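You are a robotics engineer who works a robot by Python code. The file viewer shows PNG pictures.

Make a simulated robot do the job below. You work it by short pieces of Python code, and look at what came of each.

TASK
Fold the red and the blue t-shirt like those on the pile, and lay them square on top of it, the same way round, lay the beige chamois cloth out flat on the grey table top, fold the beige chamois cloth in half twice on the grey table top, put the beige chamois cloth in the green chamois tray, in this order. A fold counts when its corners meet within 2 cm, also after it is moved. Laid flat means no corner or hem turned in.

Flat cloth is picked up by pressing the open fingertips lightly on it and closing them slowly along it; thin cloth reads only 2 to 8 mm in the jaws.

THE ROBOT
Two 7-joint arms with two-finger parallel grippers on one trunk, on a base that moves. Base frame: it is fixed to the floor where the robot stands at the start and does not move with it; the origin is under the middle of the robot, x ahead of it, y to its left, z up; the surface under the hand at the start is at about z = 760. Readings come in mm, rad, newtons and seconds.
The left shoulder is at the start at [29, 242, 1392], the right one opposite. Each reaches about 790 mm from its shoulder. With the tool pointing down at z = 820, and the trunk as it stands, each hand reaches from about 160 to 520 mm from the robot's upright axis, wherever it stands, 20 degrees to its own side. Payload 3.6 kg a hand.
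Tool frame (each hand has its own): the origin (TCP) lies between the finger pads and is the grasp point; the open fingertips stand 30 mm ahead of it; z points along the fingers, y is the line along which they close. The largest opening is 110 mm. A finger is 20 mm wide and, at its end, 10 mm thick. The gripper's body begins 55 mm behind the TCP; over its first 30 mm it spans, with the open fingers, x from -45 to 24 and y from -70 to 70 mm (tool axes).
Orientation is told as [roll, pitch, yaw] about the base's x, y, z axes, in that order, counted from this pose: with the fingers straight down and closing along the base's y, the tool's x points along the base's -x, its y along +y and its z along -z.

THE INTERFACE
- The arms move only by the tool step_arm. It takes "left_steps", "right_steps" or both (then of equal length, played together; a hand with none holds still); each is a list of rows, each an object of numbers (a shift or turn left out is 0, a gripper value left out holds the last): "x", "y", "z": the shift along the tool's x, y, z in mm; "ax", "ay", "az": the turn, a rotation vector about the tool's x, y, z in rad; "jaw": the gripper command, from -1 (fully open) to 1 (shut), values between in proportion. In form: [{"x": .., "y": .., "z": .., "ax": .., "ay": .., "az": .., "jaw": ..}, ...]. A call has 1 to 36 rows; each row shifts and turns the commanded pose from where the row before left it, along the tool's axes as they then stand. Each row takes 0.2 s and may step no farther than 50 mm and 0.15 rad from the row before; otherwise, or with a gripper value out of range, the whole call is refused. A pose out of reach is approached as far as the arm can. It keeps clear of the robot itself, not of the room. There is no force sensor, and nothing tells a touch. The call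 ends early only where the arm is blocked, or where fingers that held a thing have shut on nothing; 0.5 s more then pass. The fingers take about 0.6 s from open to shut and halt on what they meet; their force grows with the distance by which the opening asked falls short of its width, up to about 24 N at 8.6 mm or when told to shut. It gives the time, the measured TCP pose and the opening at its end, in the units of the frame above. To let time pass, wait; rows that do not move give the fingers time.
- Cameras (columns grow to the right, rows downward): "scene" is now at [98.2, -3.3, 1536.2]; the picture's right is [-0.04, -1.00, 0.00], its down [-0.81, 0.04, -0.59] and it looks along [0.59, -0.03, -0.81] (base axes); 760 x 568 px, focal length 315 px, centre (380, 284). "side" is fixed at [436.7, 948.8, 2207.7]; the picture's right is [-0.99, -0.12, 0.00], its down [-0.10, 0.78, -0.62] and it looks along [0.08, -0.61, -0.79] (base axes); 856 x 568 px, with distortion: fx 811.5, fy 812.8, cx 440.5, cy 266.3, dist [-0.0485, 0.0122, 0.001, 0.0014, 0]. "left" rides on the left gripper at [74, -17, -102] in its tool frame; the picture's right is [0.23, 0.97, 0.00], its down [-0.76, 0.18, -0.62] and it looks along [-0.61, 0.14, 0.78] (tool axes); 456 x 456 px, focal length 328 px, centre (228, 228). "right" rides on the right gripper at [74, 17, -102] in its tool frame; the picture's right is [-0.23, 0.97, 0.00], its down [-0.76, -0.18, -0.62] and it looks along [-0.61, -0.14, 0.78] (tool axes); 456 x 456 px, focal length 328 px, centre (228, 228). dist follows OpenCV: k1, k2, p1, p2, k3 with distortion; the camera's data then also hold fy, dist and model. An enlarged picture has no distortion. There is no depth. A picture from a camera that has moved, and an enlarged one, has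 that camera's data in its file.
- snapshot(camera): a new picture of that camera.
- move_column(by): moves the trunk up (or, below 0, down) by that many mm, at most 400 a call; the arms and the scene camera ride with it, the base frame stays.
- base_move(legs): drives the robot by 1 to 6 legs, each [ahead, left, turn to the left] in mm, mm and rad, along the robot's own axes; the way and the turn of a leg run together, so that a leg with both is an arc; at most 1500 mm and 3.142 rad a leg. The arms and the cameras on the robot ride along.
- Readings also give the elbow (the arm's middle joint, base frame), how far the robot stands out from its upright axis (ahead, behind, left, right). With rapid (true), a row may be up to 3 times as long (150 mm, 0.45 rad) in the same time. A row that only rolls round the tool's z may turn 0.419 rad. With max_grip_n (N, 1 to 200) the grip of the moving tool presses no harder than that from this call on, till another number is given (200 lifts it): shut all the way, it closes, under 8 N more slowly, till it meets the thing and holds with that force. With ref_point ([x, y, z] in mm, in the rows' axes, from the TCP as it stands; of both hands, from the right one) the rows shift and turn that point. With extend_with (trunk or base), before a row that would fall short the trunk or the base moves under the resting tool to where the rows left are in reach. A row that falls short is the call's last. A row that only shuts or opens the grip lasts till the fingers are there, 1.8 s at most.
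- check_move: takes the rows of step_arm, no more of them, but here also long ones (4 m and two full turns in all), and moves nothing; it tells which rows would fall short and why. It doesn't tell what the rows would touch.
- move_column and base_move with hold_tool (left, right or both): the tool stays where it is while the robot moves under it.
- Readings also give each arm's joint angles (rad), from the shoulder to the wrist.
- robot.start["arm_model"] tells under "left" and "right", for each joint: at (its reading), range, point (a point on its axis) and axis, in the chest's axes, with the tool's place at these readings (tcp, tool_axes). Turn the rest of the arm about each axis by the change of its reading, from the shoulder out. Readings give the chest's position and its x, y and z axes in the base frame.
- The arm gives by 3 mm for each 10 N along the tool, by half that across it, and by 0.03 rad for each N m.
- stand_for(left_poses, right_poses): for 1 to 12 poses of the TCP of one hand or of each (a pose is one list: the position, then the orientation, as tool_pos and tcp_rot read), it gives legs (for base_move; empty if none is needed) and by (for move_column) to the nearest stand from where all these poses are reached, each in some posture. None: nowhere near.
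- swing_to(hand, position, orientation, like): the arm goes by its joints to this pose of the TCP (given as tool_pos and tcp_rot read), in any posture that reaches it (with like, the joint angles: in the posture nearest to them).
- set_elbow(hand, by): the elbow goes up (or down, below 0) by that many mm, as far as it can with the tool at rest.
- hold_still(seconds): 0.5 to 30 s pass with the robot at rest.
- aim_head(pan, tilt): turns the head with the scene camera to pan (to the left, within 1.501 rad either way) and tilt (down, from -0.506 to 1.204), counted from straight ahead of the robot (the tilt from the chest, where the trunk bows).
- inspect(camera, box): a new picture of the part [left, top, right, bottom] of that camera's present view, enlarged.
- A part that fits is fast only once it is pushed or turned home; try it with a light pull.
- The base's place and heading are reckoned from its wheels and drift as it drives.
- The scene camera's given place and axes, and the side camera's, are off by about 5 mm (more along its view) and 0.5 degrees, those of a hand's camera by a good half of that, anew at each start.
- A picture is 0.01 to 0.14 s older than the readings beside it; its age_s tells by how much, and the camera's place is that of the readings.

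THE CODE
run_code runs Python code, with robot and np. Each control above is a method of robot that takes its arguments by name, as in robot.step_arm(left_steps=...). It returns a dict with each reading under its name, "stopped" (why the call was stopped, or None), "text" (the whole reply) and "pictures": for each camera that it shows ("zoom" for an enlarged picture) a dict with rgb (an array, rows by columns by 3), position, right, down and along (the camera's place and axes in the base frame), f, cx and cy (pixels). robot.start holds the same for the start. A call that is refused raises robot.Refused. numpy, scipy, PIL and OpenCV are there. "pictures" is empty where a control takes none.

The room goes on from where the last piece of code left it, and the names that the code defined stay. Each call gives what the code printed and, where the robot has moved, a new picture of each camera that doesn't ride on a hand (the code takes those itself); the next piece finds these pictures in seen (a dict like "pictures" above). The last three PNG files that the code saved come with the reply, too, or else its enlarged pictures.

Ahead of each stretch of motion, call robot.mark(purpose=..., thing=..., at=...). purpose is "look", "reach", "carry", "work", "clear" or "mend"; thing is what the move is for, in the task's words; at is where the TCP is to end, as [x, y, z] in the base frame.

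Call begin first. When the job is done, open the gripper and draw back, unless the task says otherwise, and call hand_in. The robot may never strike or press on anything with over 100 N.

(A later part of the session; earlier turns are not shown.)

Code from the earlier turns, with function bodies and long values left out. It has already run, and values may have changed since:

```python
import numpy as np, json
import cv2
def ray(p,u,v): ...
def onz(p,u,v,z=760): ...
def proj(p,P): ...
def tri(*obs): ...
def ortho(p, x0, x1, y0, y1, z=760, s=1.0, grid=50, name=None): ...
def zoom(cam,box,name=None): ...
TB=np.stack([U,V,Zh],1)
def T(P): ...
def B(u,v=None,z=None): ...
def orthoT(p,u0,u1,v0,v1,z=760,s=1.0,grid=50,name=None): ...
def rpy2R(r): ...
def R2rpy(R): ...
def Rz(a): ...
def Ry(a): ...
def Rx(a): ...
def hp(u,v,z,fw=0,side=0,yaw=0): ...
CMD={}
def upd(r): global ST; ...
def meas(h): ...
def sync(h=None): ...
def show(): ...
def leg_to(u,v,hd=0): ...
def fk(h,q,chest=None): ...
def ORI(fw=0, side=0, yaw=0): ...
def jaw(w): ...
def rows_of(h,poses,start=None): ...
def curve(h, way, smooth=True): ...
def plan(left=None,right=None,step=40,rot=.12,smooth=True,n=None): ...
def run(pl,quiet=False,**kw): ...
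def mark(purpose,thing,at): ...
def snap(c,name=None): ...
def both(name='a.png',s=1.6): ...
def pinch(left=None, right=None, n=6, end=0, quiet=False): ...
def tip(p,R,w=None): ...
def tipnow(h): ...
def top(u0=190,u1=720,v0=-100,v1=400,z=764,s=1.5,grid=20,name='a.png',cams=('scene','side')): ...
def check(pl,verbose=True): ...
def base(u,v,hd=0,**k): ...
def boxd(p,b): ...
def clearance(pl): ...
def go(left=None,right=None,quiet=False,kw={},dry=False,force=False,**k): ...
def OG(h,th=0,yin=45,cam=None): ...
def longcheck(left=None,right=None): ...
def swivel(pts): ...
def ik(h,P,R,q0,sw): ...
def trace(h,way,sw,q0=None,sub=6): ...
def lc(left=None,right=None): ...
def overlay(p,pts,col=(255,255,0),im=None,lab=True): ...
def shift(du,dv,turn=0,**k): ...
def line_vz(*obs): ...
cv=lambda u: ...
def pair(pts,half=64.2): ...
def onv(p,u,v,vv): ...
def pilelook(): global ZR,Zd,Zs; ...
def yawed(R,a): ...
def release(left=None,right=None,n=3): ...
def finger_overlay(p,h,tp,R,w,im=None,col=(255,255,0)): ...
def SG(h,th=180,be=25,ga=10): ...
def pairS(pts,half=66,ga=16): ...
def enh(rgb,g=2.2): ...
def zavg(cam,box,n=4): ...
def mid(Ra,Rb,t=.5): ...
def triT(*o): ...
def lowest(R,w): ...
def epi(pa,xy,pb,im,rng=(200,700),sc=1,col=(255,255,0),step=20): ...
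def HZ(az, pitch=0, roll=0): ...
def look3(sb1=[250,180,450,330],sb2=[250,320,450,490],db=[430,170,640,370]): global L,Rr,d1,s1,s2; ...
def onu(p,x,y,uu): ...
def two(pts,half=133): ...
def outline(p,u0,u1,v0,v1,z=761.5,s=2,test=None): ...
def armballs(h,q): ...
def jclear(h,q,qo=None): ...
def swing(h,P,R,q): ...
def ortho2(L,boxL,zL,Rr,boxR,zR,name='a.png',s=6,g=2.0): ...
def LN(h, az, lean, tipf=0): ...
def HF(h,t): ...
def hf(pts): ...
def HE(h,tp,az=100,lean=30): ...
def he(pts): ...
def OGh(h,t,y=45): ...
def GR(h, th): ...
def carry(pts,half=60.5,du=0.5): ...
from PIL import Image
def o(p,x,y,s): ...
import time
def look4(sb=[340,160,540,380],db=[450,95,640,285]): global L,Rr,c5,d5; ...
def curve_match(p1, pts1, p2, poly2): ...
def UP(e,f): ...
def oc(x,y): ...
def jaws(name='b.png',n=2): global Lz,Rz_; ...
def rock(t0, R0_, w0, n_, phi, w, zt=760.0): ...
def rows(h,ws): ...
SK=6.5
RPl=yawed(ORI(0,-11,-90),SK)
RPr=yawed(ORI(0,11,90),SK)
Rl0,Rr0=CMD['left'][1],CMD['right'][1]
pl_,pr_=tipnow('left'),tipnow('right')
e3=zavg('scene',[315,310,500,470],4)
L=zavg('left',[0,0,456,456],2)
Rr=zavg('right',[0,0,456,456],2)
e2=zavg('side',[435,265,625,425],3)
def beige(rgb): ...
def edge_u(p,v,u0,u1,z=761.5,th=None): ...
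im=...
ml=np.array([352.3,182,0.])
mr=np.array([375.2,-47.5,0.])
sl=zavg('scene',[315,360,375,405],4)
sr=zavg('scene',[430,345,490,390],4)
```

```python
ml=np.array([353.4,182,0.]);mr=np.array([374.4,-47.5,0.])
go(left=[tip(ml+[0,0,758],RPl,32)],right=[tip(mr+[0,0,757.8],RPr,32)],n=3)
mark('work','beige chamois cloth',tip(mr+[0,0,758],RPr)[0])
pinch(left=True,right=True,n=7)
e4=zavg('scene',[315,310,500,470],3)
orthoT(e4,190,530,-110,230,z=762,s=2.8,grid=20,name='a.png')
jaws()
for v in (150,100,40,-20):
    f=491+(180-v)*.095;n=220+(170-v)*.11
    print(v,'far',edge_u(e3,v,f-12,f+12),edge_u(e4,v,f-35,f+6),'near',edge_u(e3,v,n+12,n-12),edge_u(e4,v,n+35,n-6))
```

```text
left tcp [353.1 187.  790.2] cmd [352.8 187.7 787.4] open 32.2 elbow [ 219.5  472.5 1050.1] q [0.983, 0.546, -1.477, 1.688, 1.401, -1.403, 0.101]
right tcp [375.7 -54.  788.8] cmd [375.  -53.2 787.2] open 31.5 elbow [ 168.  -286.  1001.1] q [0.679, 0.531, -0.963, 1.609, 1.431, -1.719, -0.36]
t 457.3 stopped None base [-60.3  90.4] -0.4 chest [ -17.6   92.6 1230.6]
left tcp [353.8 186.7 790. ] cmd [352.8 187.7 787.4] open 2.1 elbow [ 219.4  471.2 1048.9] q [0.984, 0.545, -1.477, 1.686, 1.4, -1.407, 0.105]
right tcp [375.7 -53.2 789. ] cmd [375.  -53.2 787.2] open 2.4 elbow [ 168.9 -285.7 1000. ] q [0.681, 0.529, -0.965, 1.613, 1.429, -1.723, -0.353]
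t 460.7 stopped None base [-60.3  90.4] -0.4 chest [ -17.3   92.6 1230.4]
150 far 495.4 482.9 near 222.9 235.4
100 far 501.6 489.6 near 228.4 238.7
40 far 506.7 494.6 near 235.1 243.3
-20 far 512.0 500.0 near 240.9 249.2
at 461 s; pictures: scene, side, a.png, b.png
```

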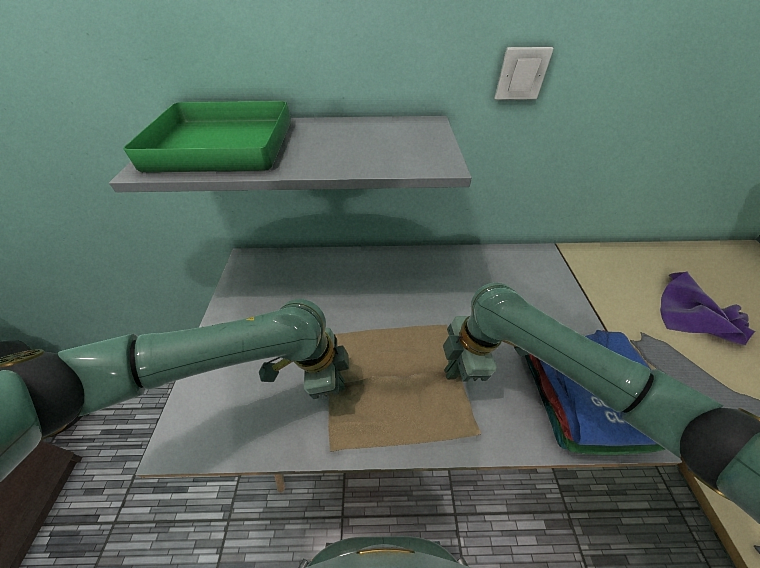

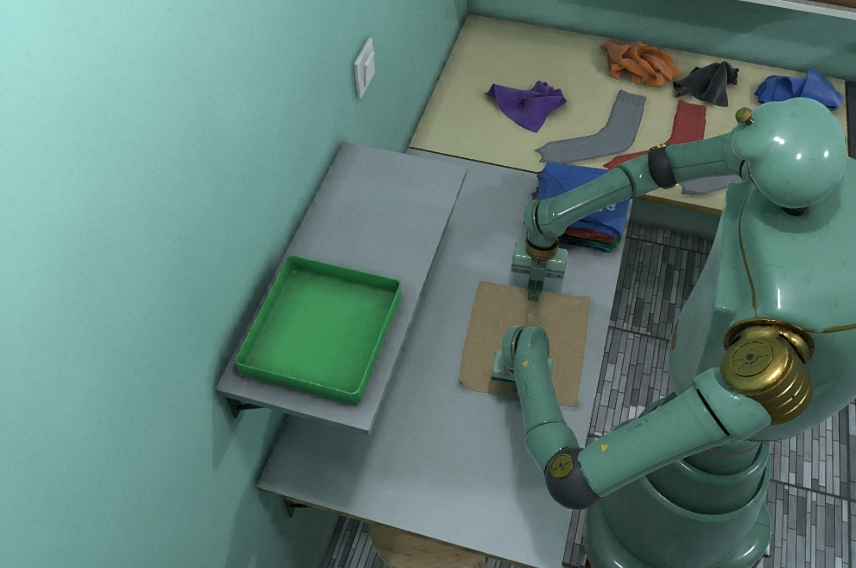

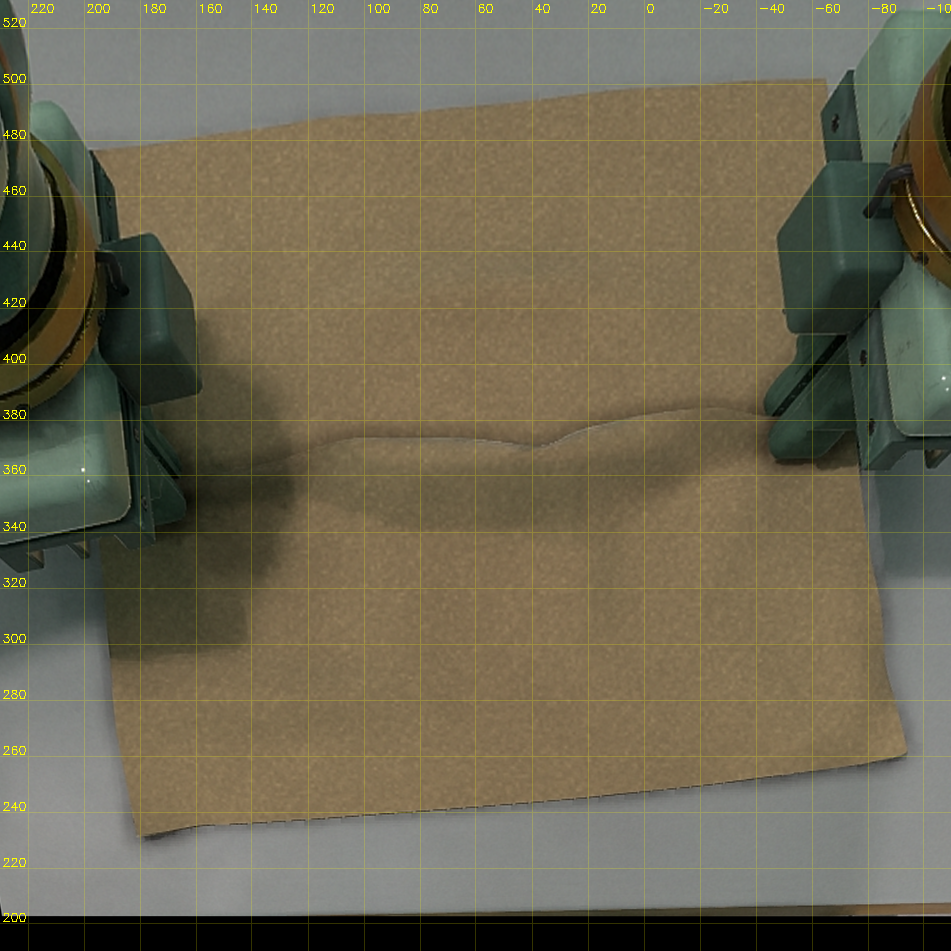

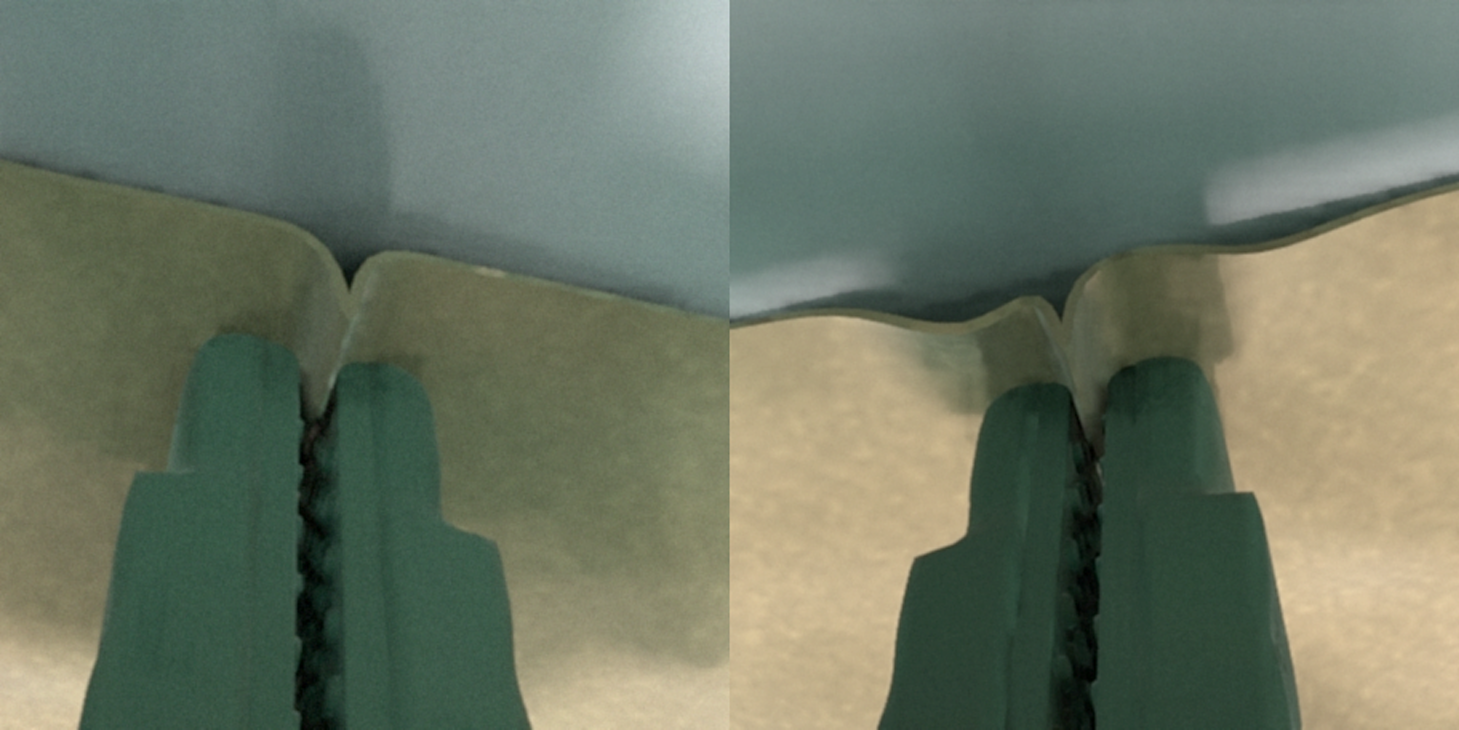

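```python
sV=np.array([-np.sin(np.radians(SK)),np.cos(np.radians(SK)),0]);nU=np.array([np.cos(np.radians(SK)),np.sin(np.radians(SK)),0])
def duo(s,z,fw,ex=1.5,side=11,w=0):
    a=tip(ml+s*nU+ex*sV+[0,0,z],yawed(ORI(fw,-side,-90),SK),w);b=tip(mr+s*nU-ex*sV+[0,0,z],yawed(ORI(fw,side,90),SK),w);return a,b
W=[duo(0,790,0,1),duo(0,850,0),duo(6,890,4),duo(30,903,10),duo(55,903,14)]
mark('work','beige chamois cloth',W[-1][1][0])
go(left=[w[0] for w in W],right=[w[1] for w in W],step=[18,28,25,18,14])
time.sleep(1.5)
L=zavg('left',[0,0,456,456],1);Rr=zavg('right',[0,0,456,456],1)
Image.fromarray(cv2.resize(np.hstack([enh(L['rgb'],1.2),enh(Rr['rgb'],1.6)]),None,fx=1.6,fy=1.6,interpolation=cv2.INTER_CUBIC)).save('b.png')
e4=zoom('scene',[300,260,500,410]);Image.fromarray(cv2.resize(enh(e4['rgb'],1.6),None,fx=1.5,fy=1.5,interpolation=cv2.INTER_CUBIC)).save('a.png')
e2=zoom('side',[435,235,605,405]);Image.fromarray(cv2.resize(enh(e2['rgb'],1.6),None,fx=1.5,fy=1.5,interpolation=cv2.INTER_CUBIC)).save('c.png')
```

```text
left tcp [400.9 193.6 930.2] cmd [400.  194.4 931.6] open 2.1 elbow [ 247.3  493.8 1116.9] q [1.237, 0.627, -1.429, 1.957, 1.466, -1.632, 0.374]
right tcp [423.3 -50.  929.8] cmd [422.6 -49.1 931.6] open 2.1 elbow [ 200.4 -306.4 1042.9] q [0.859, 0.597, -0.883, 1.88, 1.525, -1.899, -0.106]
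t 463.0 stopped None base [-60.3  90.4] -0.4 chest [ -16.7   92.1 1230.8]
at 465 s; pictures: scene, side, b.png, a.png, c.png
```

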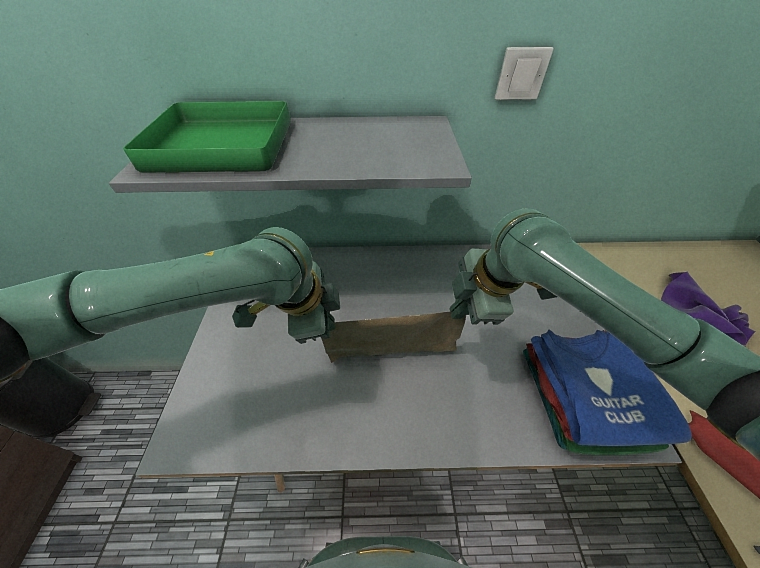

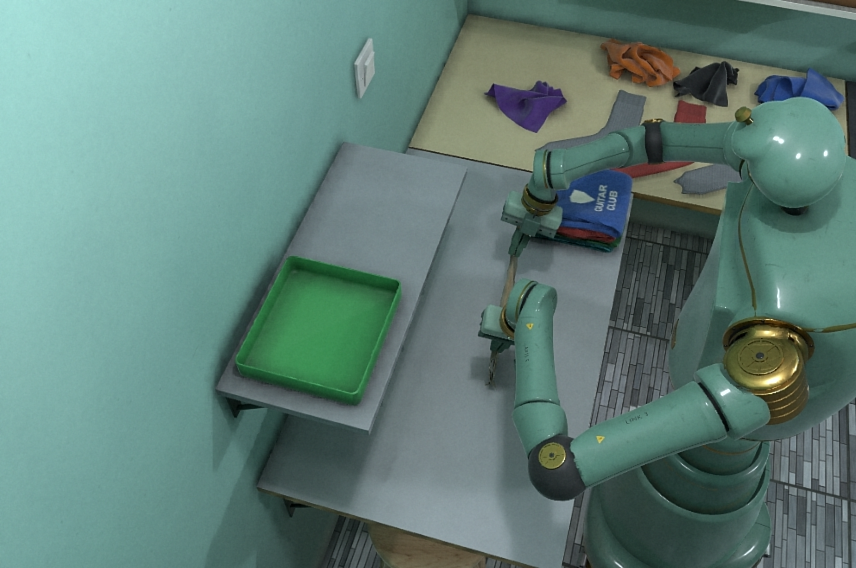

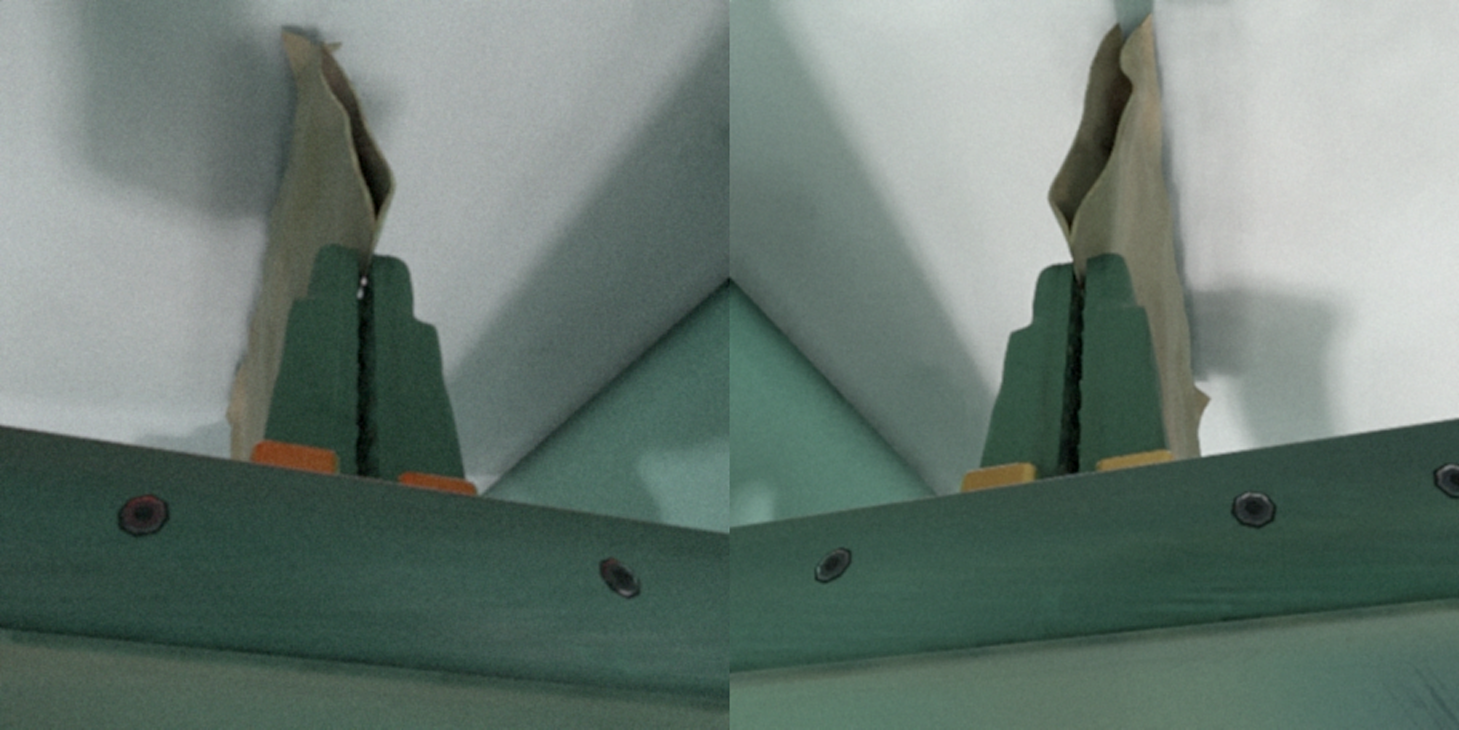

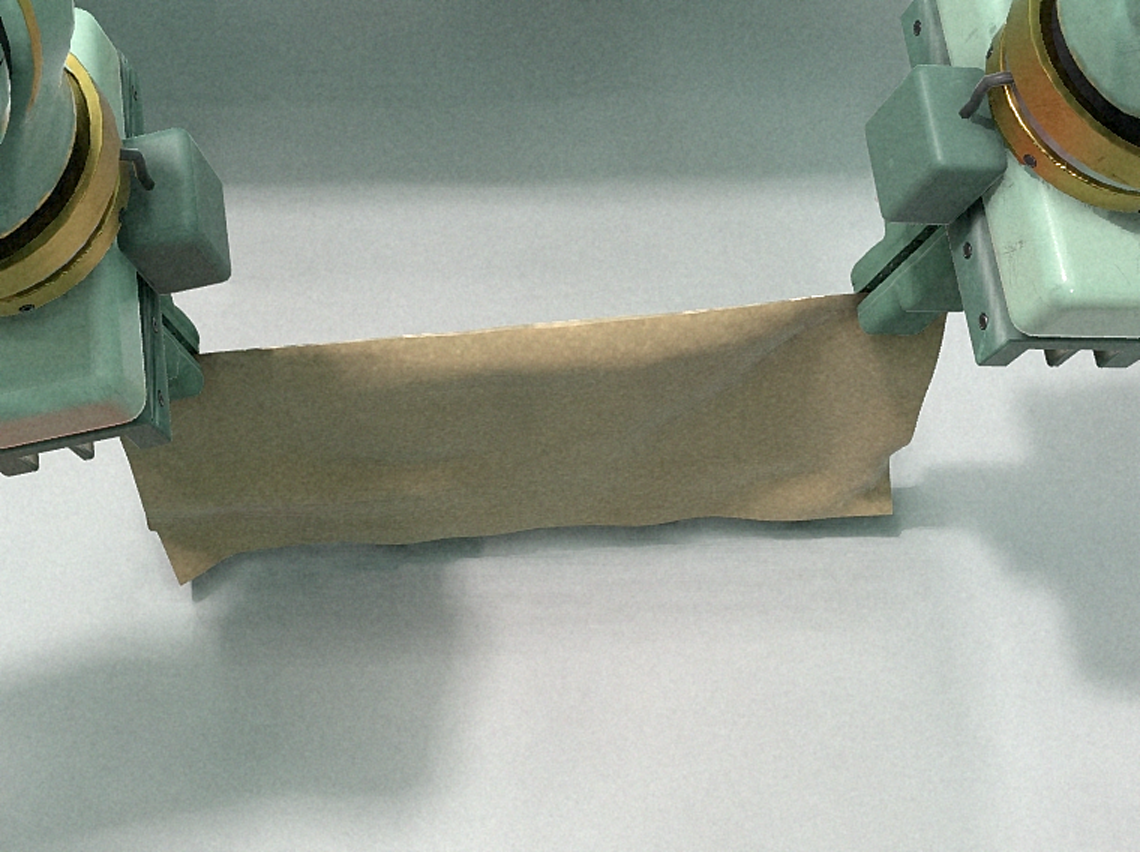

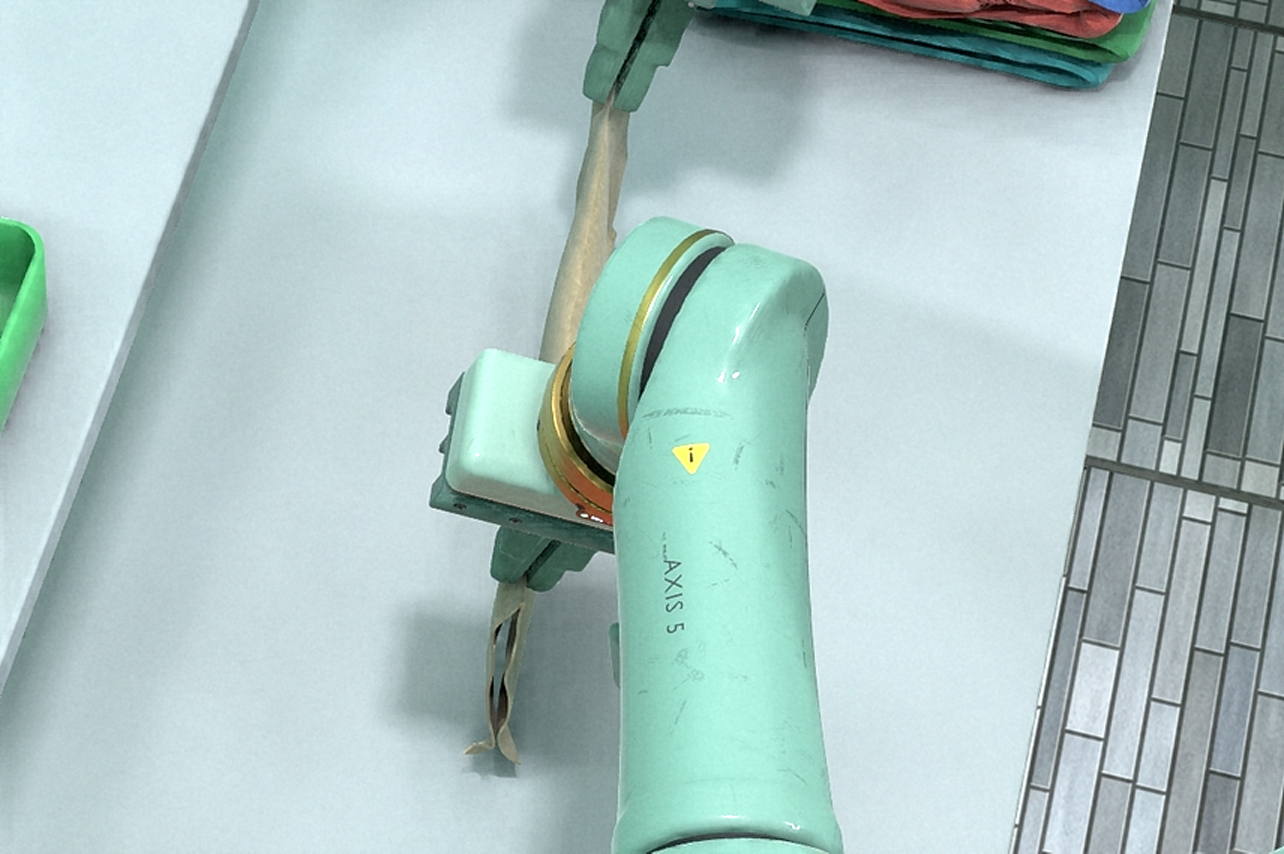

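```python
path=[(72,903,15),(92,902,17),(70,896,20),(43,887,23),(15,872,27),(-11,850,31),(-34,823,35),(-52,798,38),(-63,780,41),(-68,771,42),(-70,768.5,42)]
W=[duo(s,z,f,side=11+4*i/10) for i,(s,z,f) in enumerate(path)]
pl={'left':rows('left',[w[0] for w in W]),'right':rows('right',[w[1] for w in W])}
cl=clearance(pl);print(cl)
if check(pl) and min(min(m.values()) for m in cl.values())>=3:
    mark('work','beige chamois cloth',W[-1][1][0]);run(pl)
    e4=zavg('scene',[315,320,500,460],3)
    orthoT(e4,230,490,-110,230,z=763,s=3,grid=20,name='a.png')
    L,Rr=both('b.png')
    e2=zavg('side',[455,265,625,415],3);Image.fromarray(cv2.resize(enh(e2['rgb'],1.6),None,fx=1.5,fy=1.5,interpolation=cv2.INTER_CUBIC)).save('c.png')
```

```text
{'left': {'shelf': 74, 'table': 26, 'wall': 294}, 'right': {'shelf': 59, 'table': 18, 'wall': 269}}
check(11 rows): every row is in reach
left tcp [263.8 178.3 789.5] cmd [263.1 179.  790. ] open 2.1 elbow [151.6 480.4 995.2] q [0.703, 0.574, -1.775, 2.075, 0.227, -1.719, 0.974]
right tcp [286.4 -65.1 790.4] cmd [285.7 -64.9 790. ] open 2.1 elbow [  10.4 -353.2  991.1] q [0.066, 0.785, -0.922, 2.126, 0.103, -1.012, -0.038]
t 467.7 stopped None base [-60.3  90.4] -0.4 chest [ -17.2   92.6 1230.4]
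at 468 s; pictures: scene, side, a.png, b.png, c.png
```

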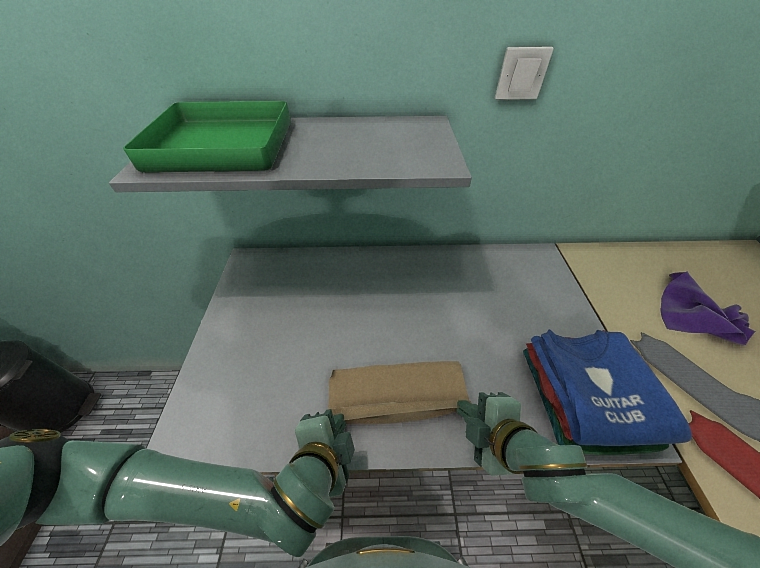

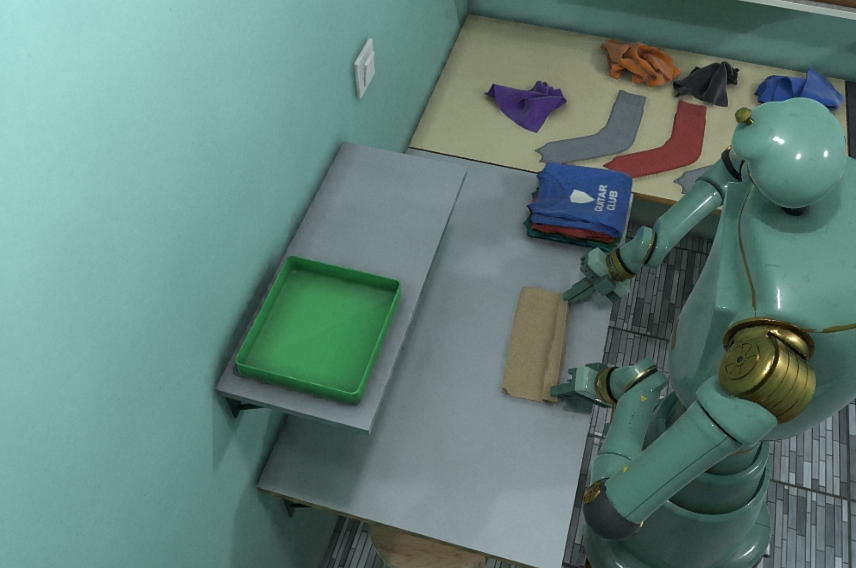

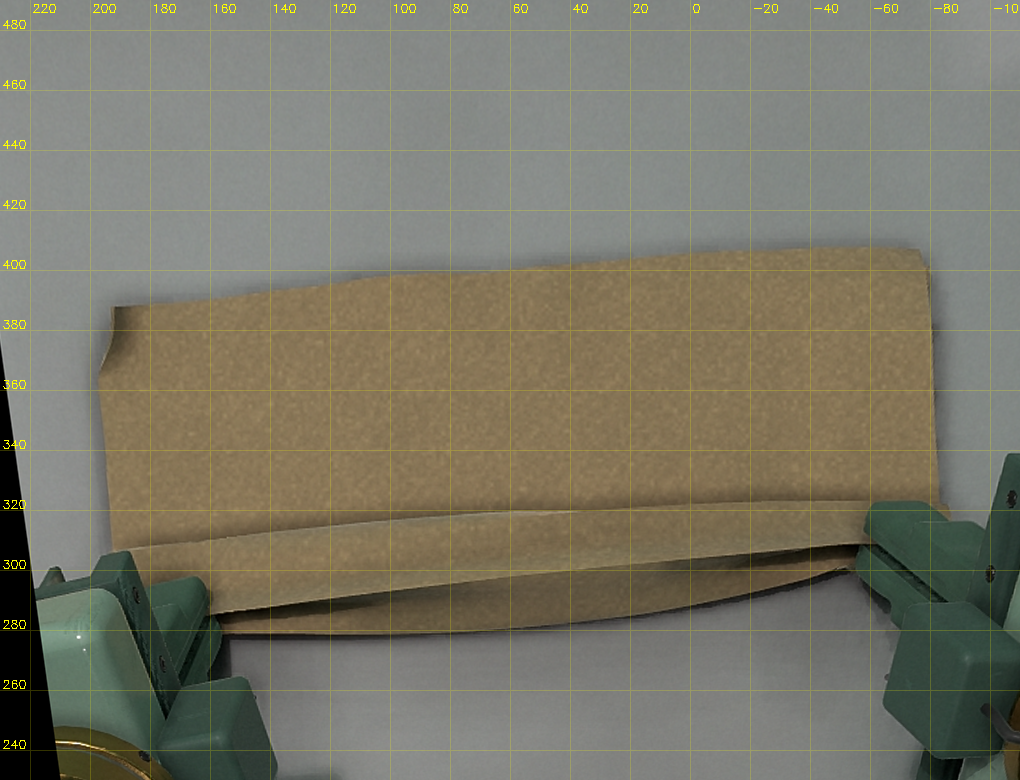

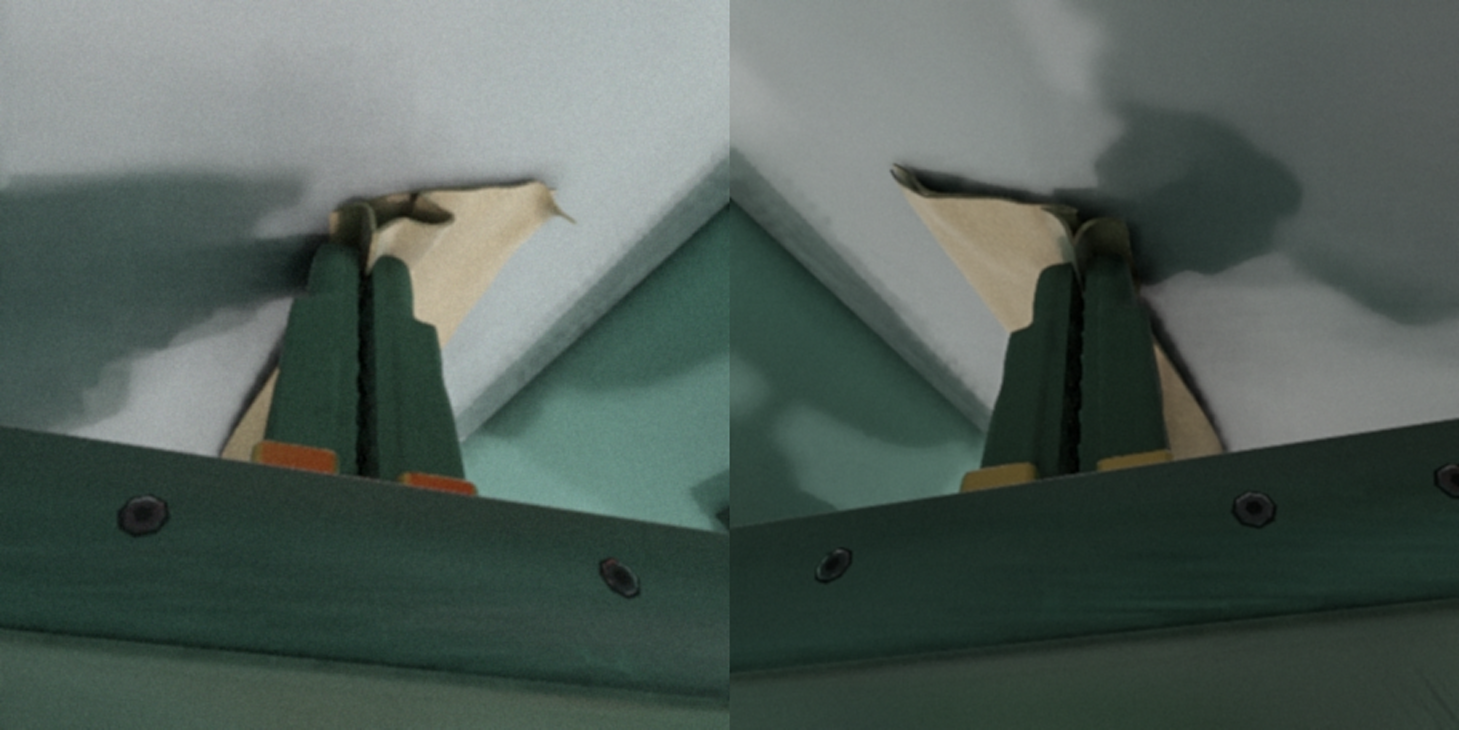

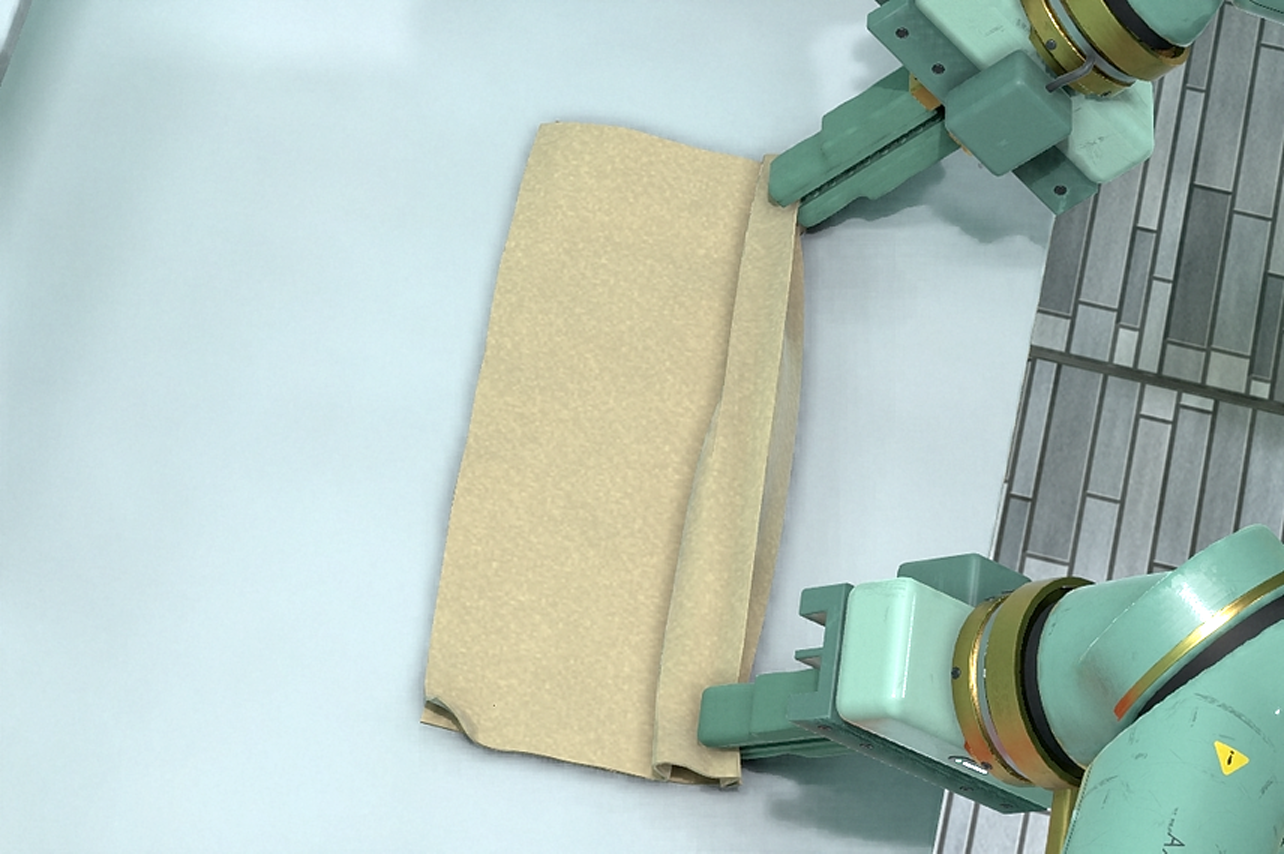

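```python
path=[(-76,779,39,16),(-88,782,37,17),(-98,777,36,18),(-104,771,36,18),(-106,768,36,18)]
W=[duo(s,z,f,side=sd) for s,z,f,sd in path]
pl={'left':rows('left',[w[0] for w in W]),'right':rows('right',[w[1] for w in W])}
cl=clearance(pl);print(cl)
if check(pl) and min(min(m.values()) for m in cl.values())>=3:
    mark('work','beige chamois cloth',W[-1][1][0]);run(pl)
    e4=zavg('scene',[315,330,500,470],3)
    orthoT(e4,210,470,-110,230,z=763,s=3,grid=20,name='a.png')
    L,Rr=both('b.png')
    e2=zavg('side',[465,265,635,415],3);Image.fromarray(cv2.resize(enh(e2['rgb'],1.6),None,fx=1.5,fy=1.5,interpolation=cv2.INTER_CUBIC)).save('c.png')
```

```text
{'left': {'shelf': 316, 'table': 42, 'wall': 505}, 'right': {'shelf': 295, 'table': 34, 'wall': 479}}
check(5 rows): every row is in reach
left tcp [229.8 175.9 790.3] cmd [229.5 176.9 791.1] open 2.1 elbow [143.8 491.1 996.9] q [0.686, 0.614, -1.805, 2.157, 0.241, -1.674, 0.979]
right tcp [253.  -71.6 790. ] cmd [252.6 -70.4 791.1] open 2.1 elbow [   2.9 -371.8 1008.1] q [0.03, 0.869, -0.93, 2.192, 0.202, -0.988, -0.042]
t 469.2 stopped None base [-60.3  90.4] -0.4 chest [ -17.    92.4 1230.5]
at 469 s; pictures: scene, side, a.png, b.png, c.png
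```

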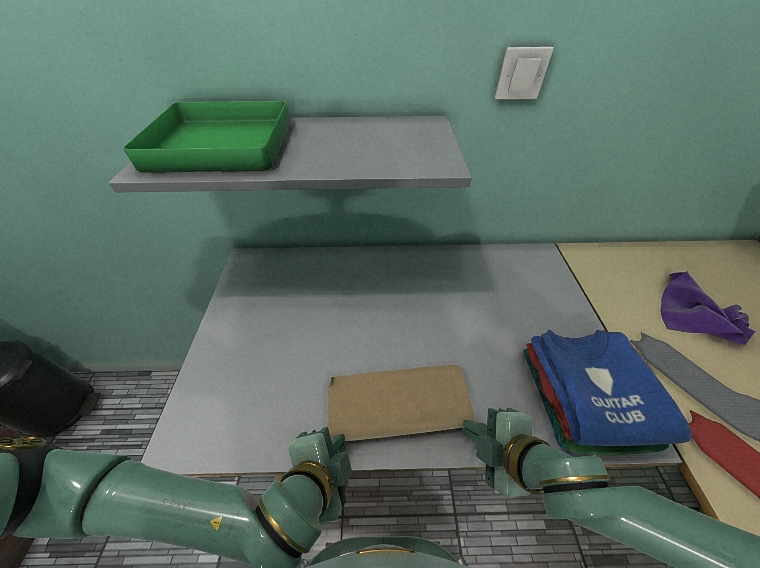

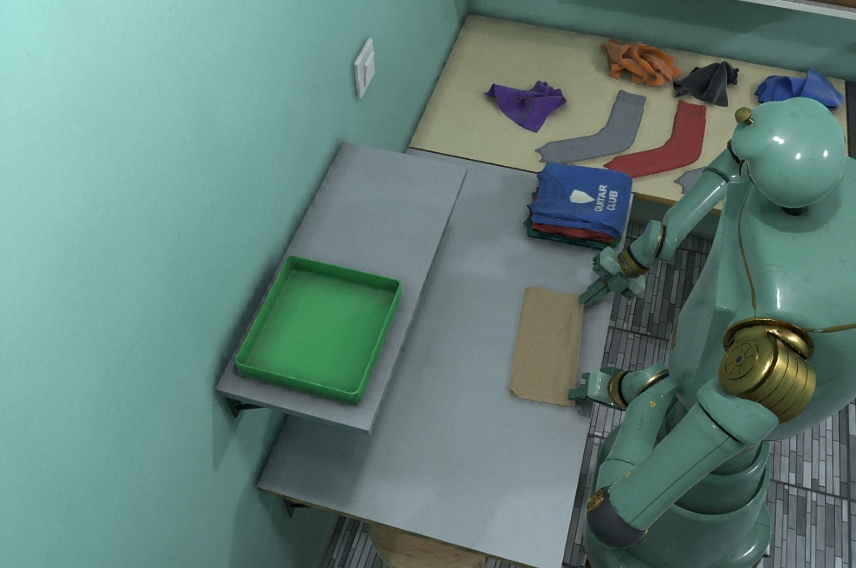

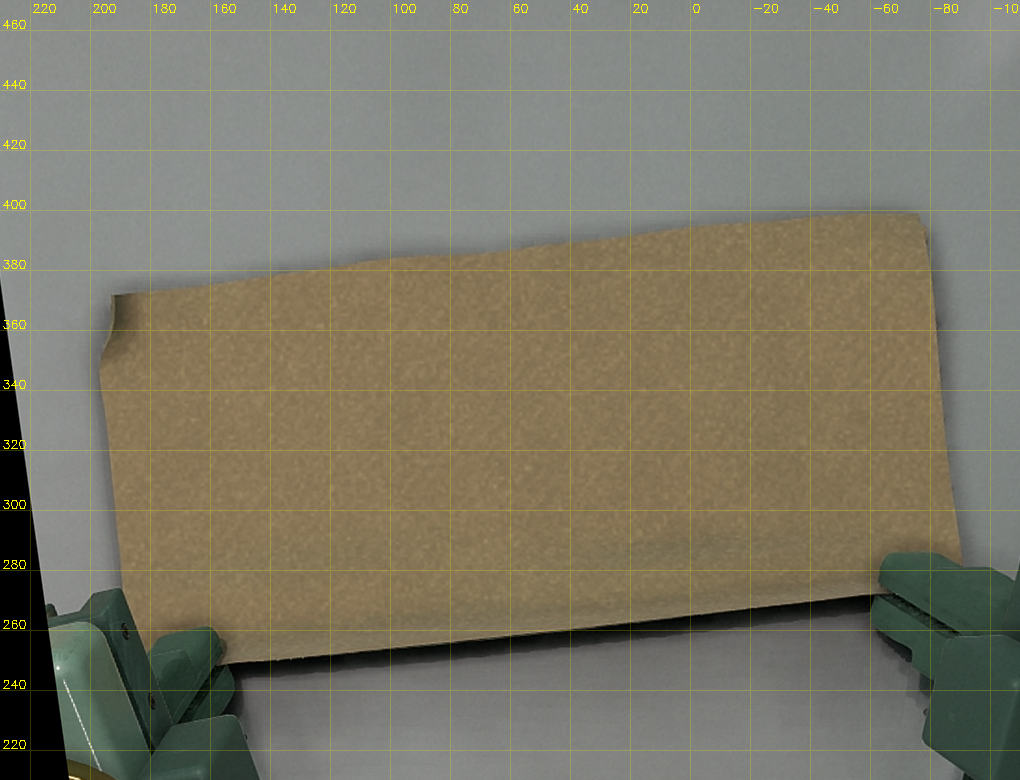

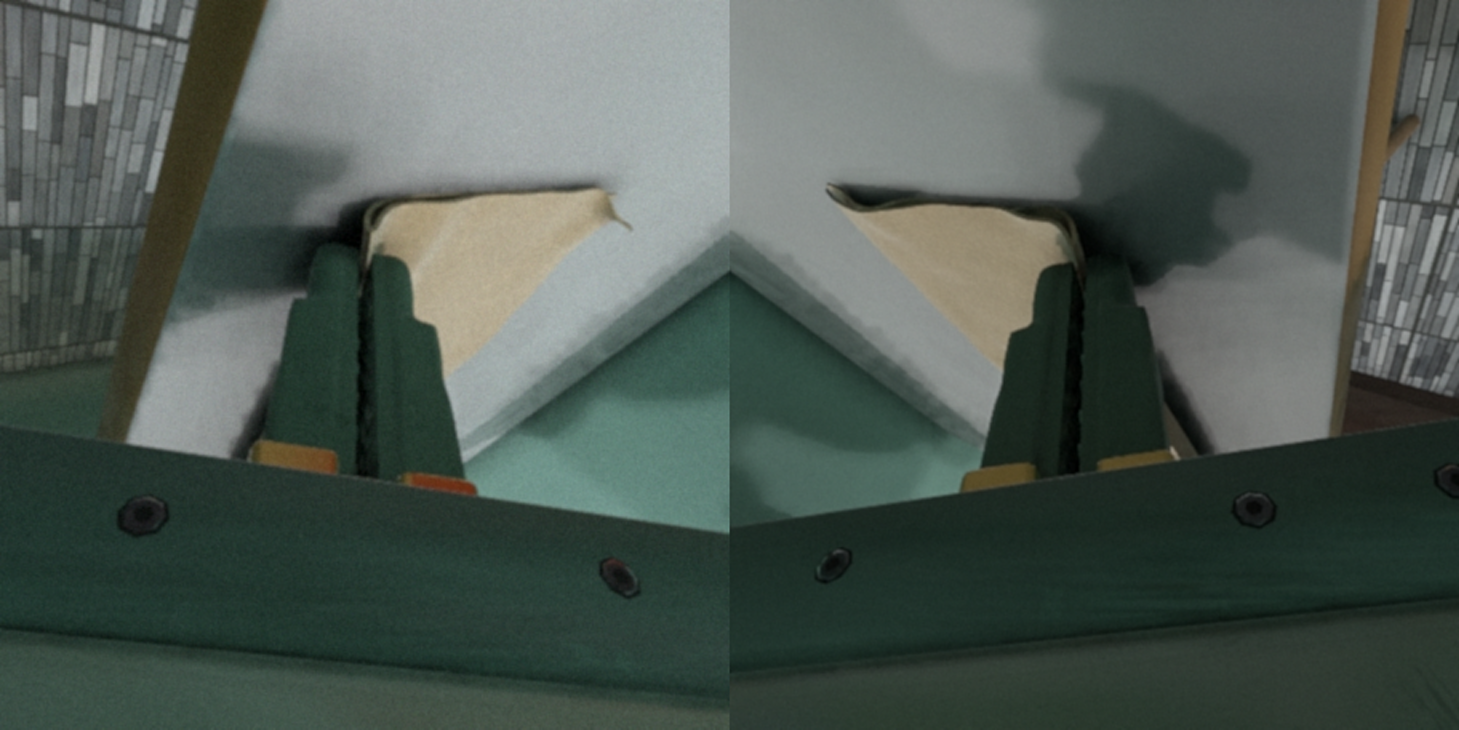

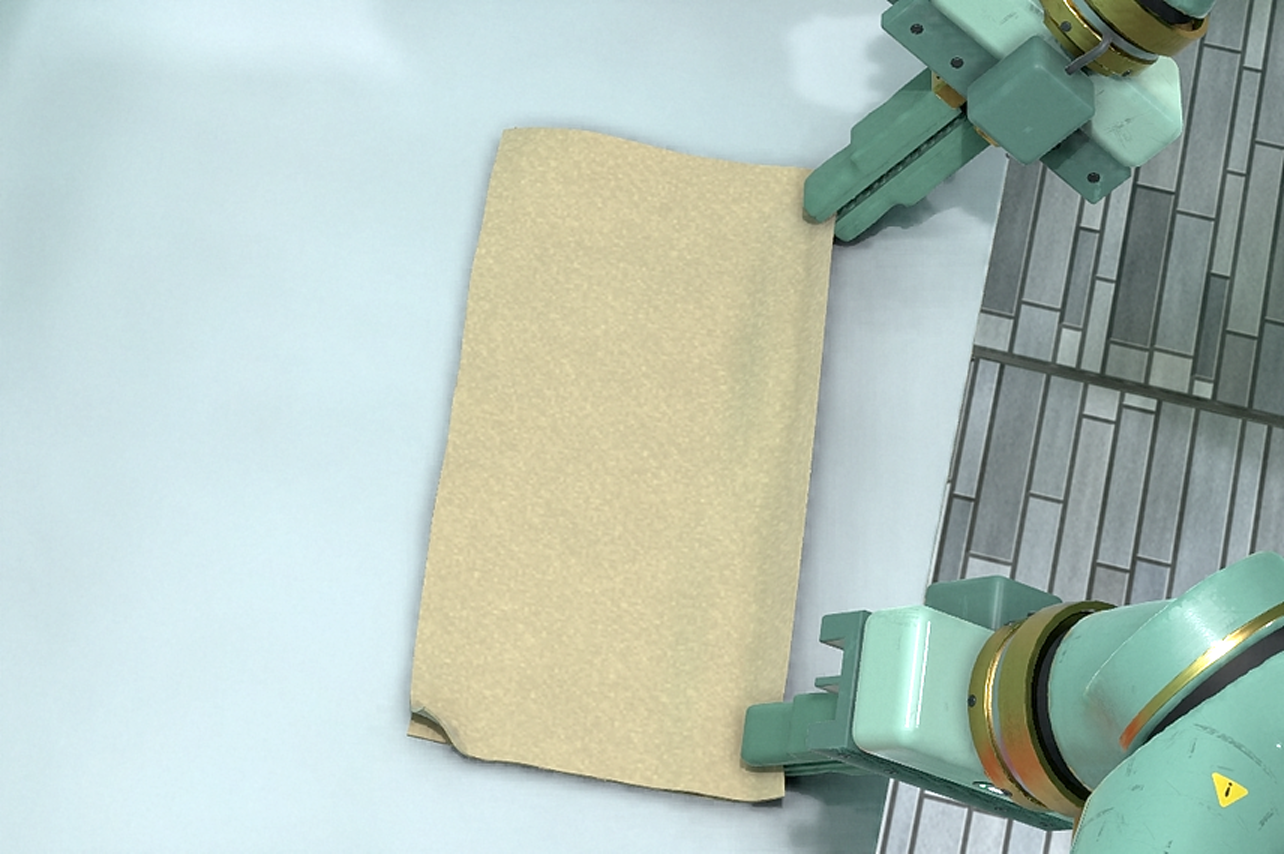

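```python
def rel_(s,z,w,side=18,fw=36): return duo(s,z,fw,side=side,w=w)
W=[rel_(-101.5,771.3,12),rel_(-114,777,16),rel_(-122,796,16)]
RLe=ORI(8,-25,-12);RRr=ORI(15,18,55)
mark('clear','beige chamois cloth',W[-1][0][0])
go(left=[W[0][0]],right=[W[0][1]],n=2,quiet=True)
Rl0,Rr0=W[-1][0][1],W[-1][1][1]
go(left=[W[1][0],W[2][0],tip((285,180,830),mid(Rl0,RLe,.55),8),tip((345,182,803),RLe,0)],
   right=[W[1][1],W[2][1],tip((268,-95,850),mid(Rr0,RRr,.55),22),tip((290,-130,890),RRr,30)],step=[9,16,35,30])
e4=zavg('scene',[315,340,500,460],3)
orthoT(e4,210,470,-110,230,z=763,s=3,grid=20,name='a.png')
L=zavg('left',[0,0,456,456],2);Rr=zavg('right',[0,0,456,456],2)
Image.fromarray(cv2.resize(np.hstack([enh(L['rgb'],1.2),enh(Rr['rgb'],1.6)]),None,fx=1.6,fy=1.6,interpolation=cv2.INTER_CUBIC)).save('b.png')
orthoT(L,310,400,150,240,z=764,s=8,grid=10,name='c.png')
```

```text
left tcp [341.7 194.1 828.5] cmd [340.8 194.6 829.9] open 0.0 elbow [ 206.2  526.9 1089.1] q [1.091, 0.756, -1.621, 1.923, 1.253, -0.993, 1.349]
right tcp [ 283.  -140.1  916.4] cmd [ 282.2 -139.   917.6] open 30.1 elbow [  54.8 -424.7 1087. ] q [0.297, 1.131, -0.602, 2.398, 1.375, -1.468, 0.489]
t 474.3 stopped None base [-60.3  90.4] -0.4 chest [ -16.8   92.4 1229.9]
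at 474 s; pictures: scene, side, a.png, b.png, c.png
```

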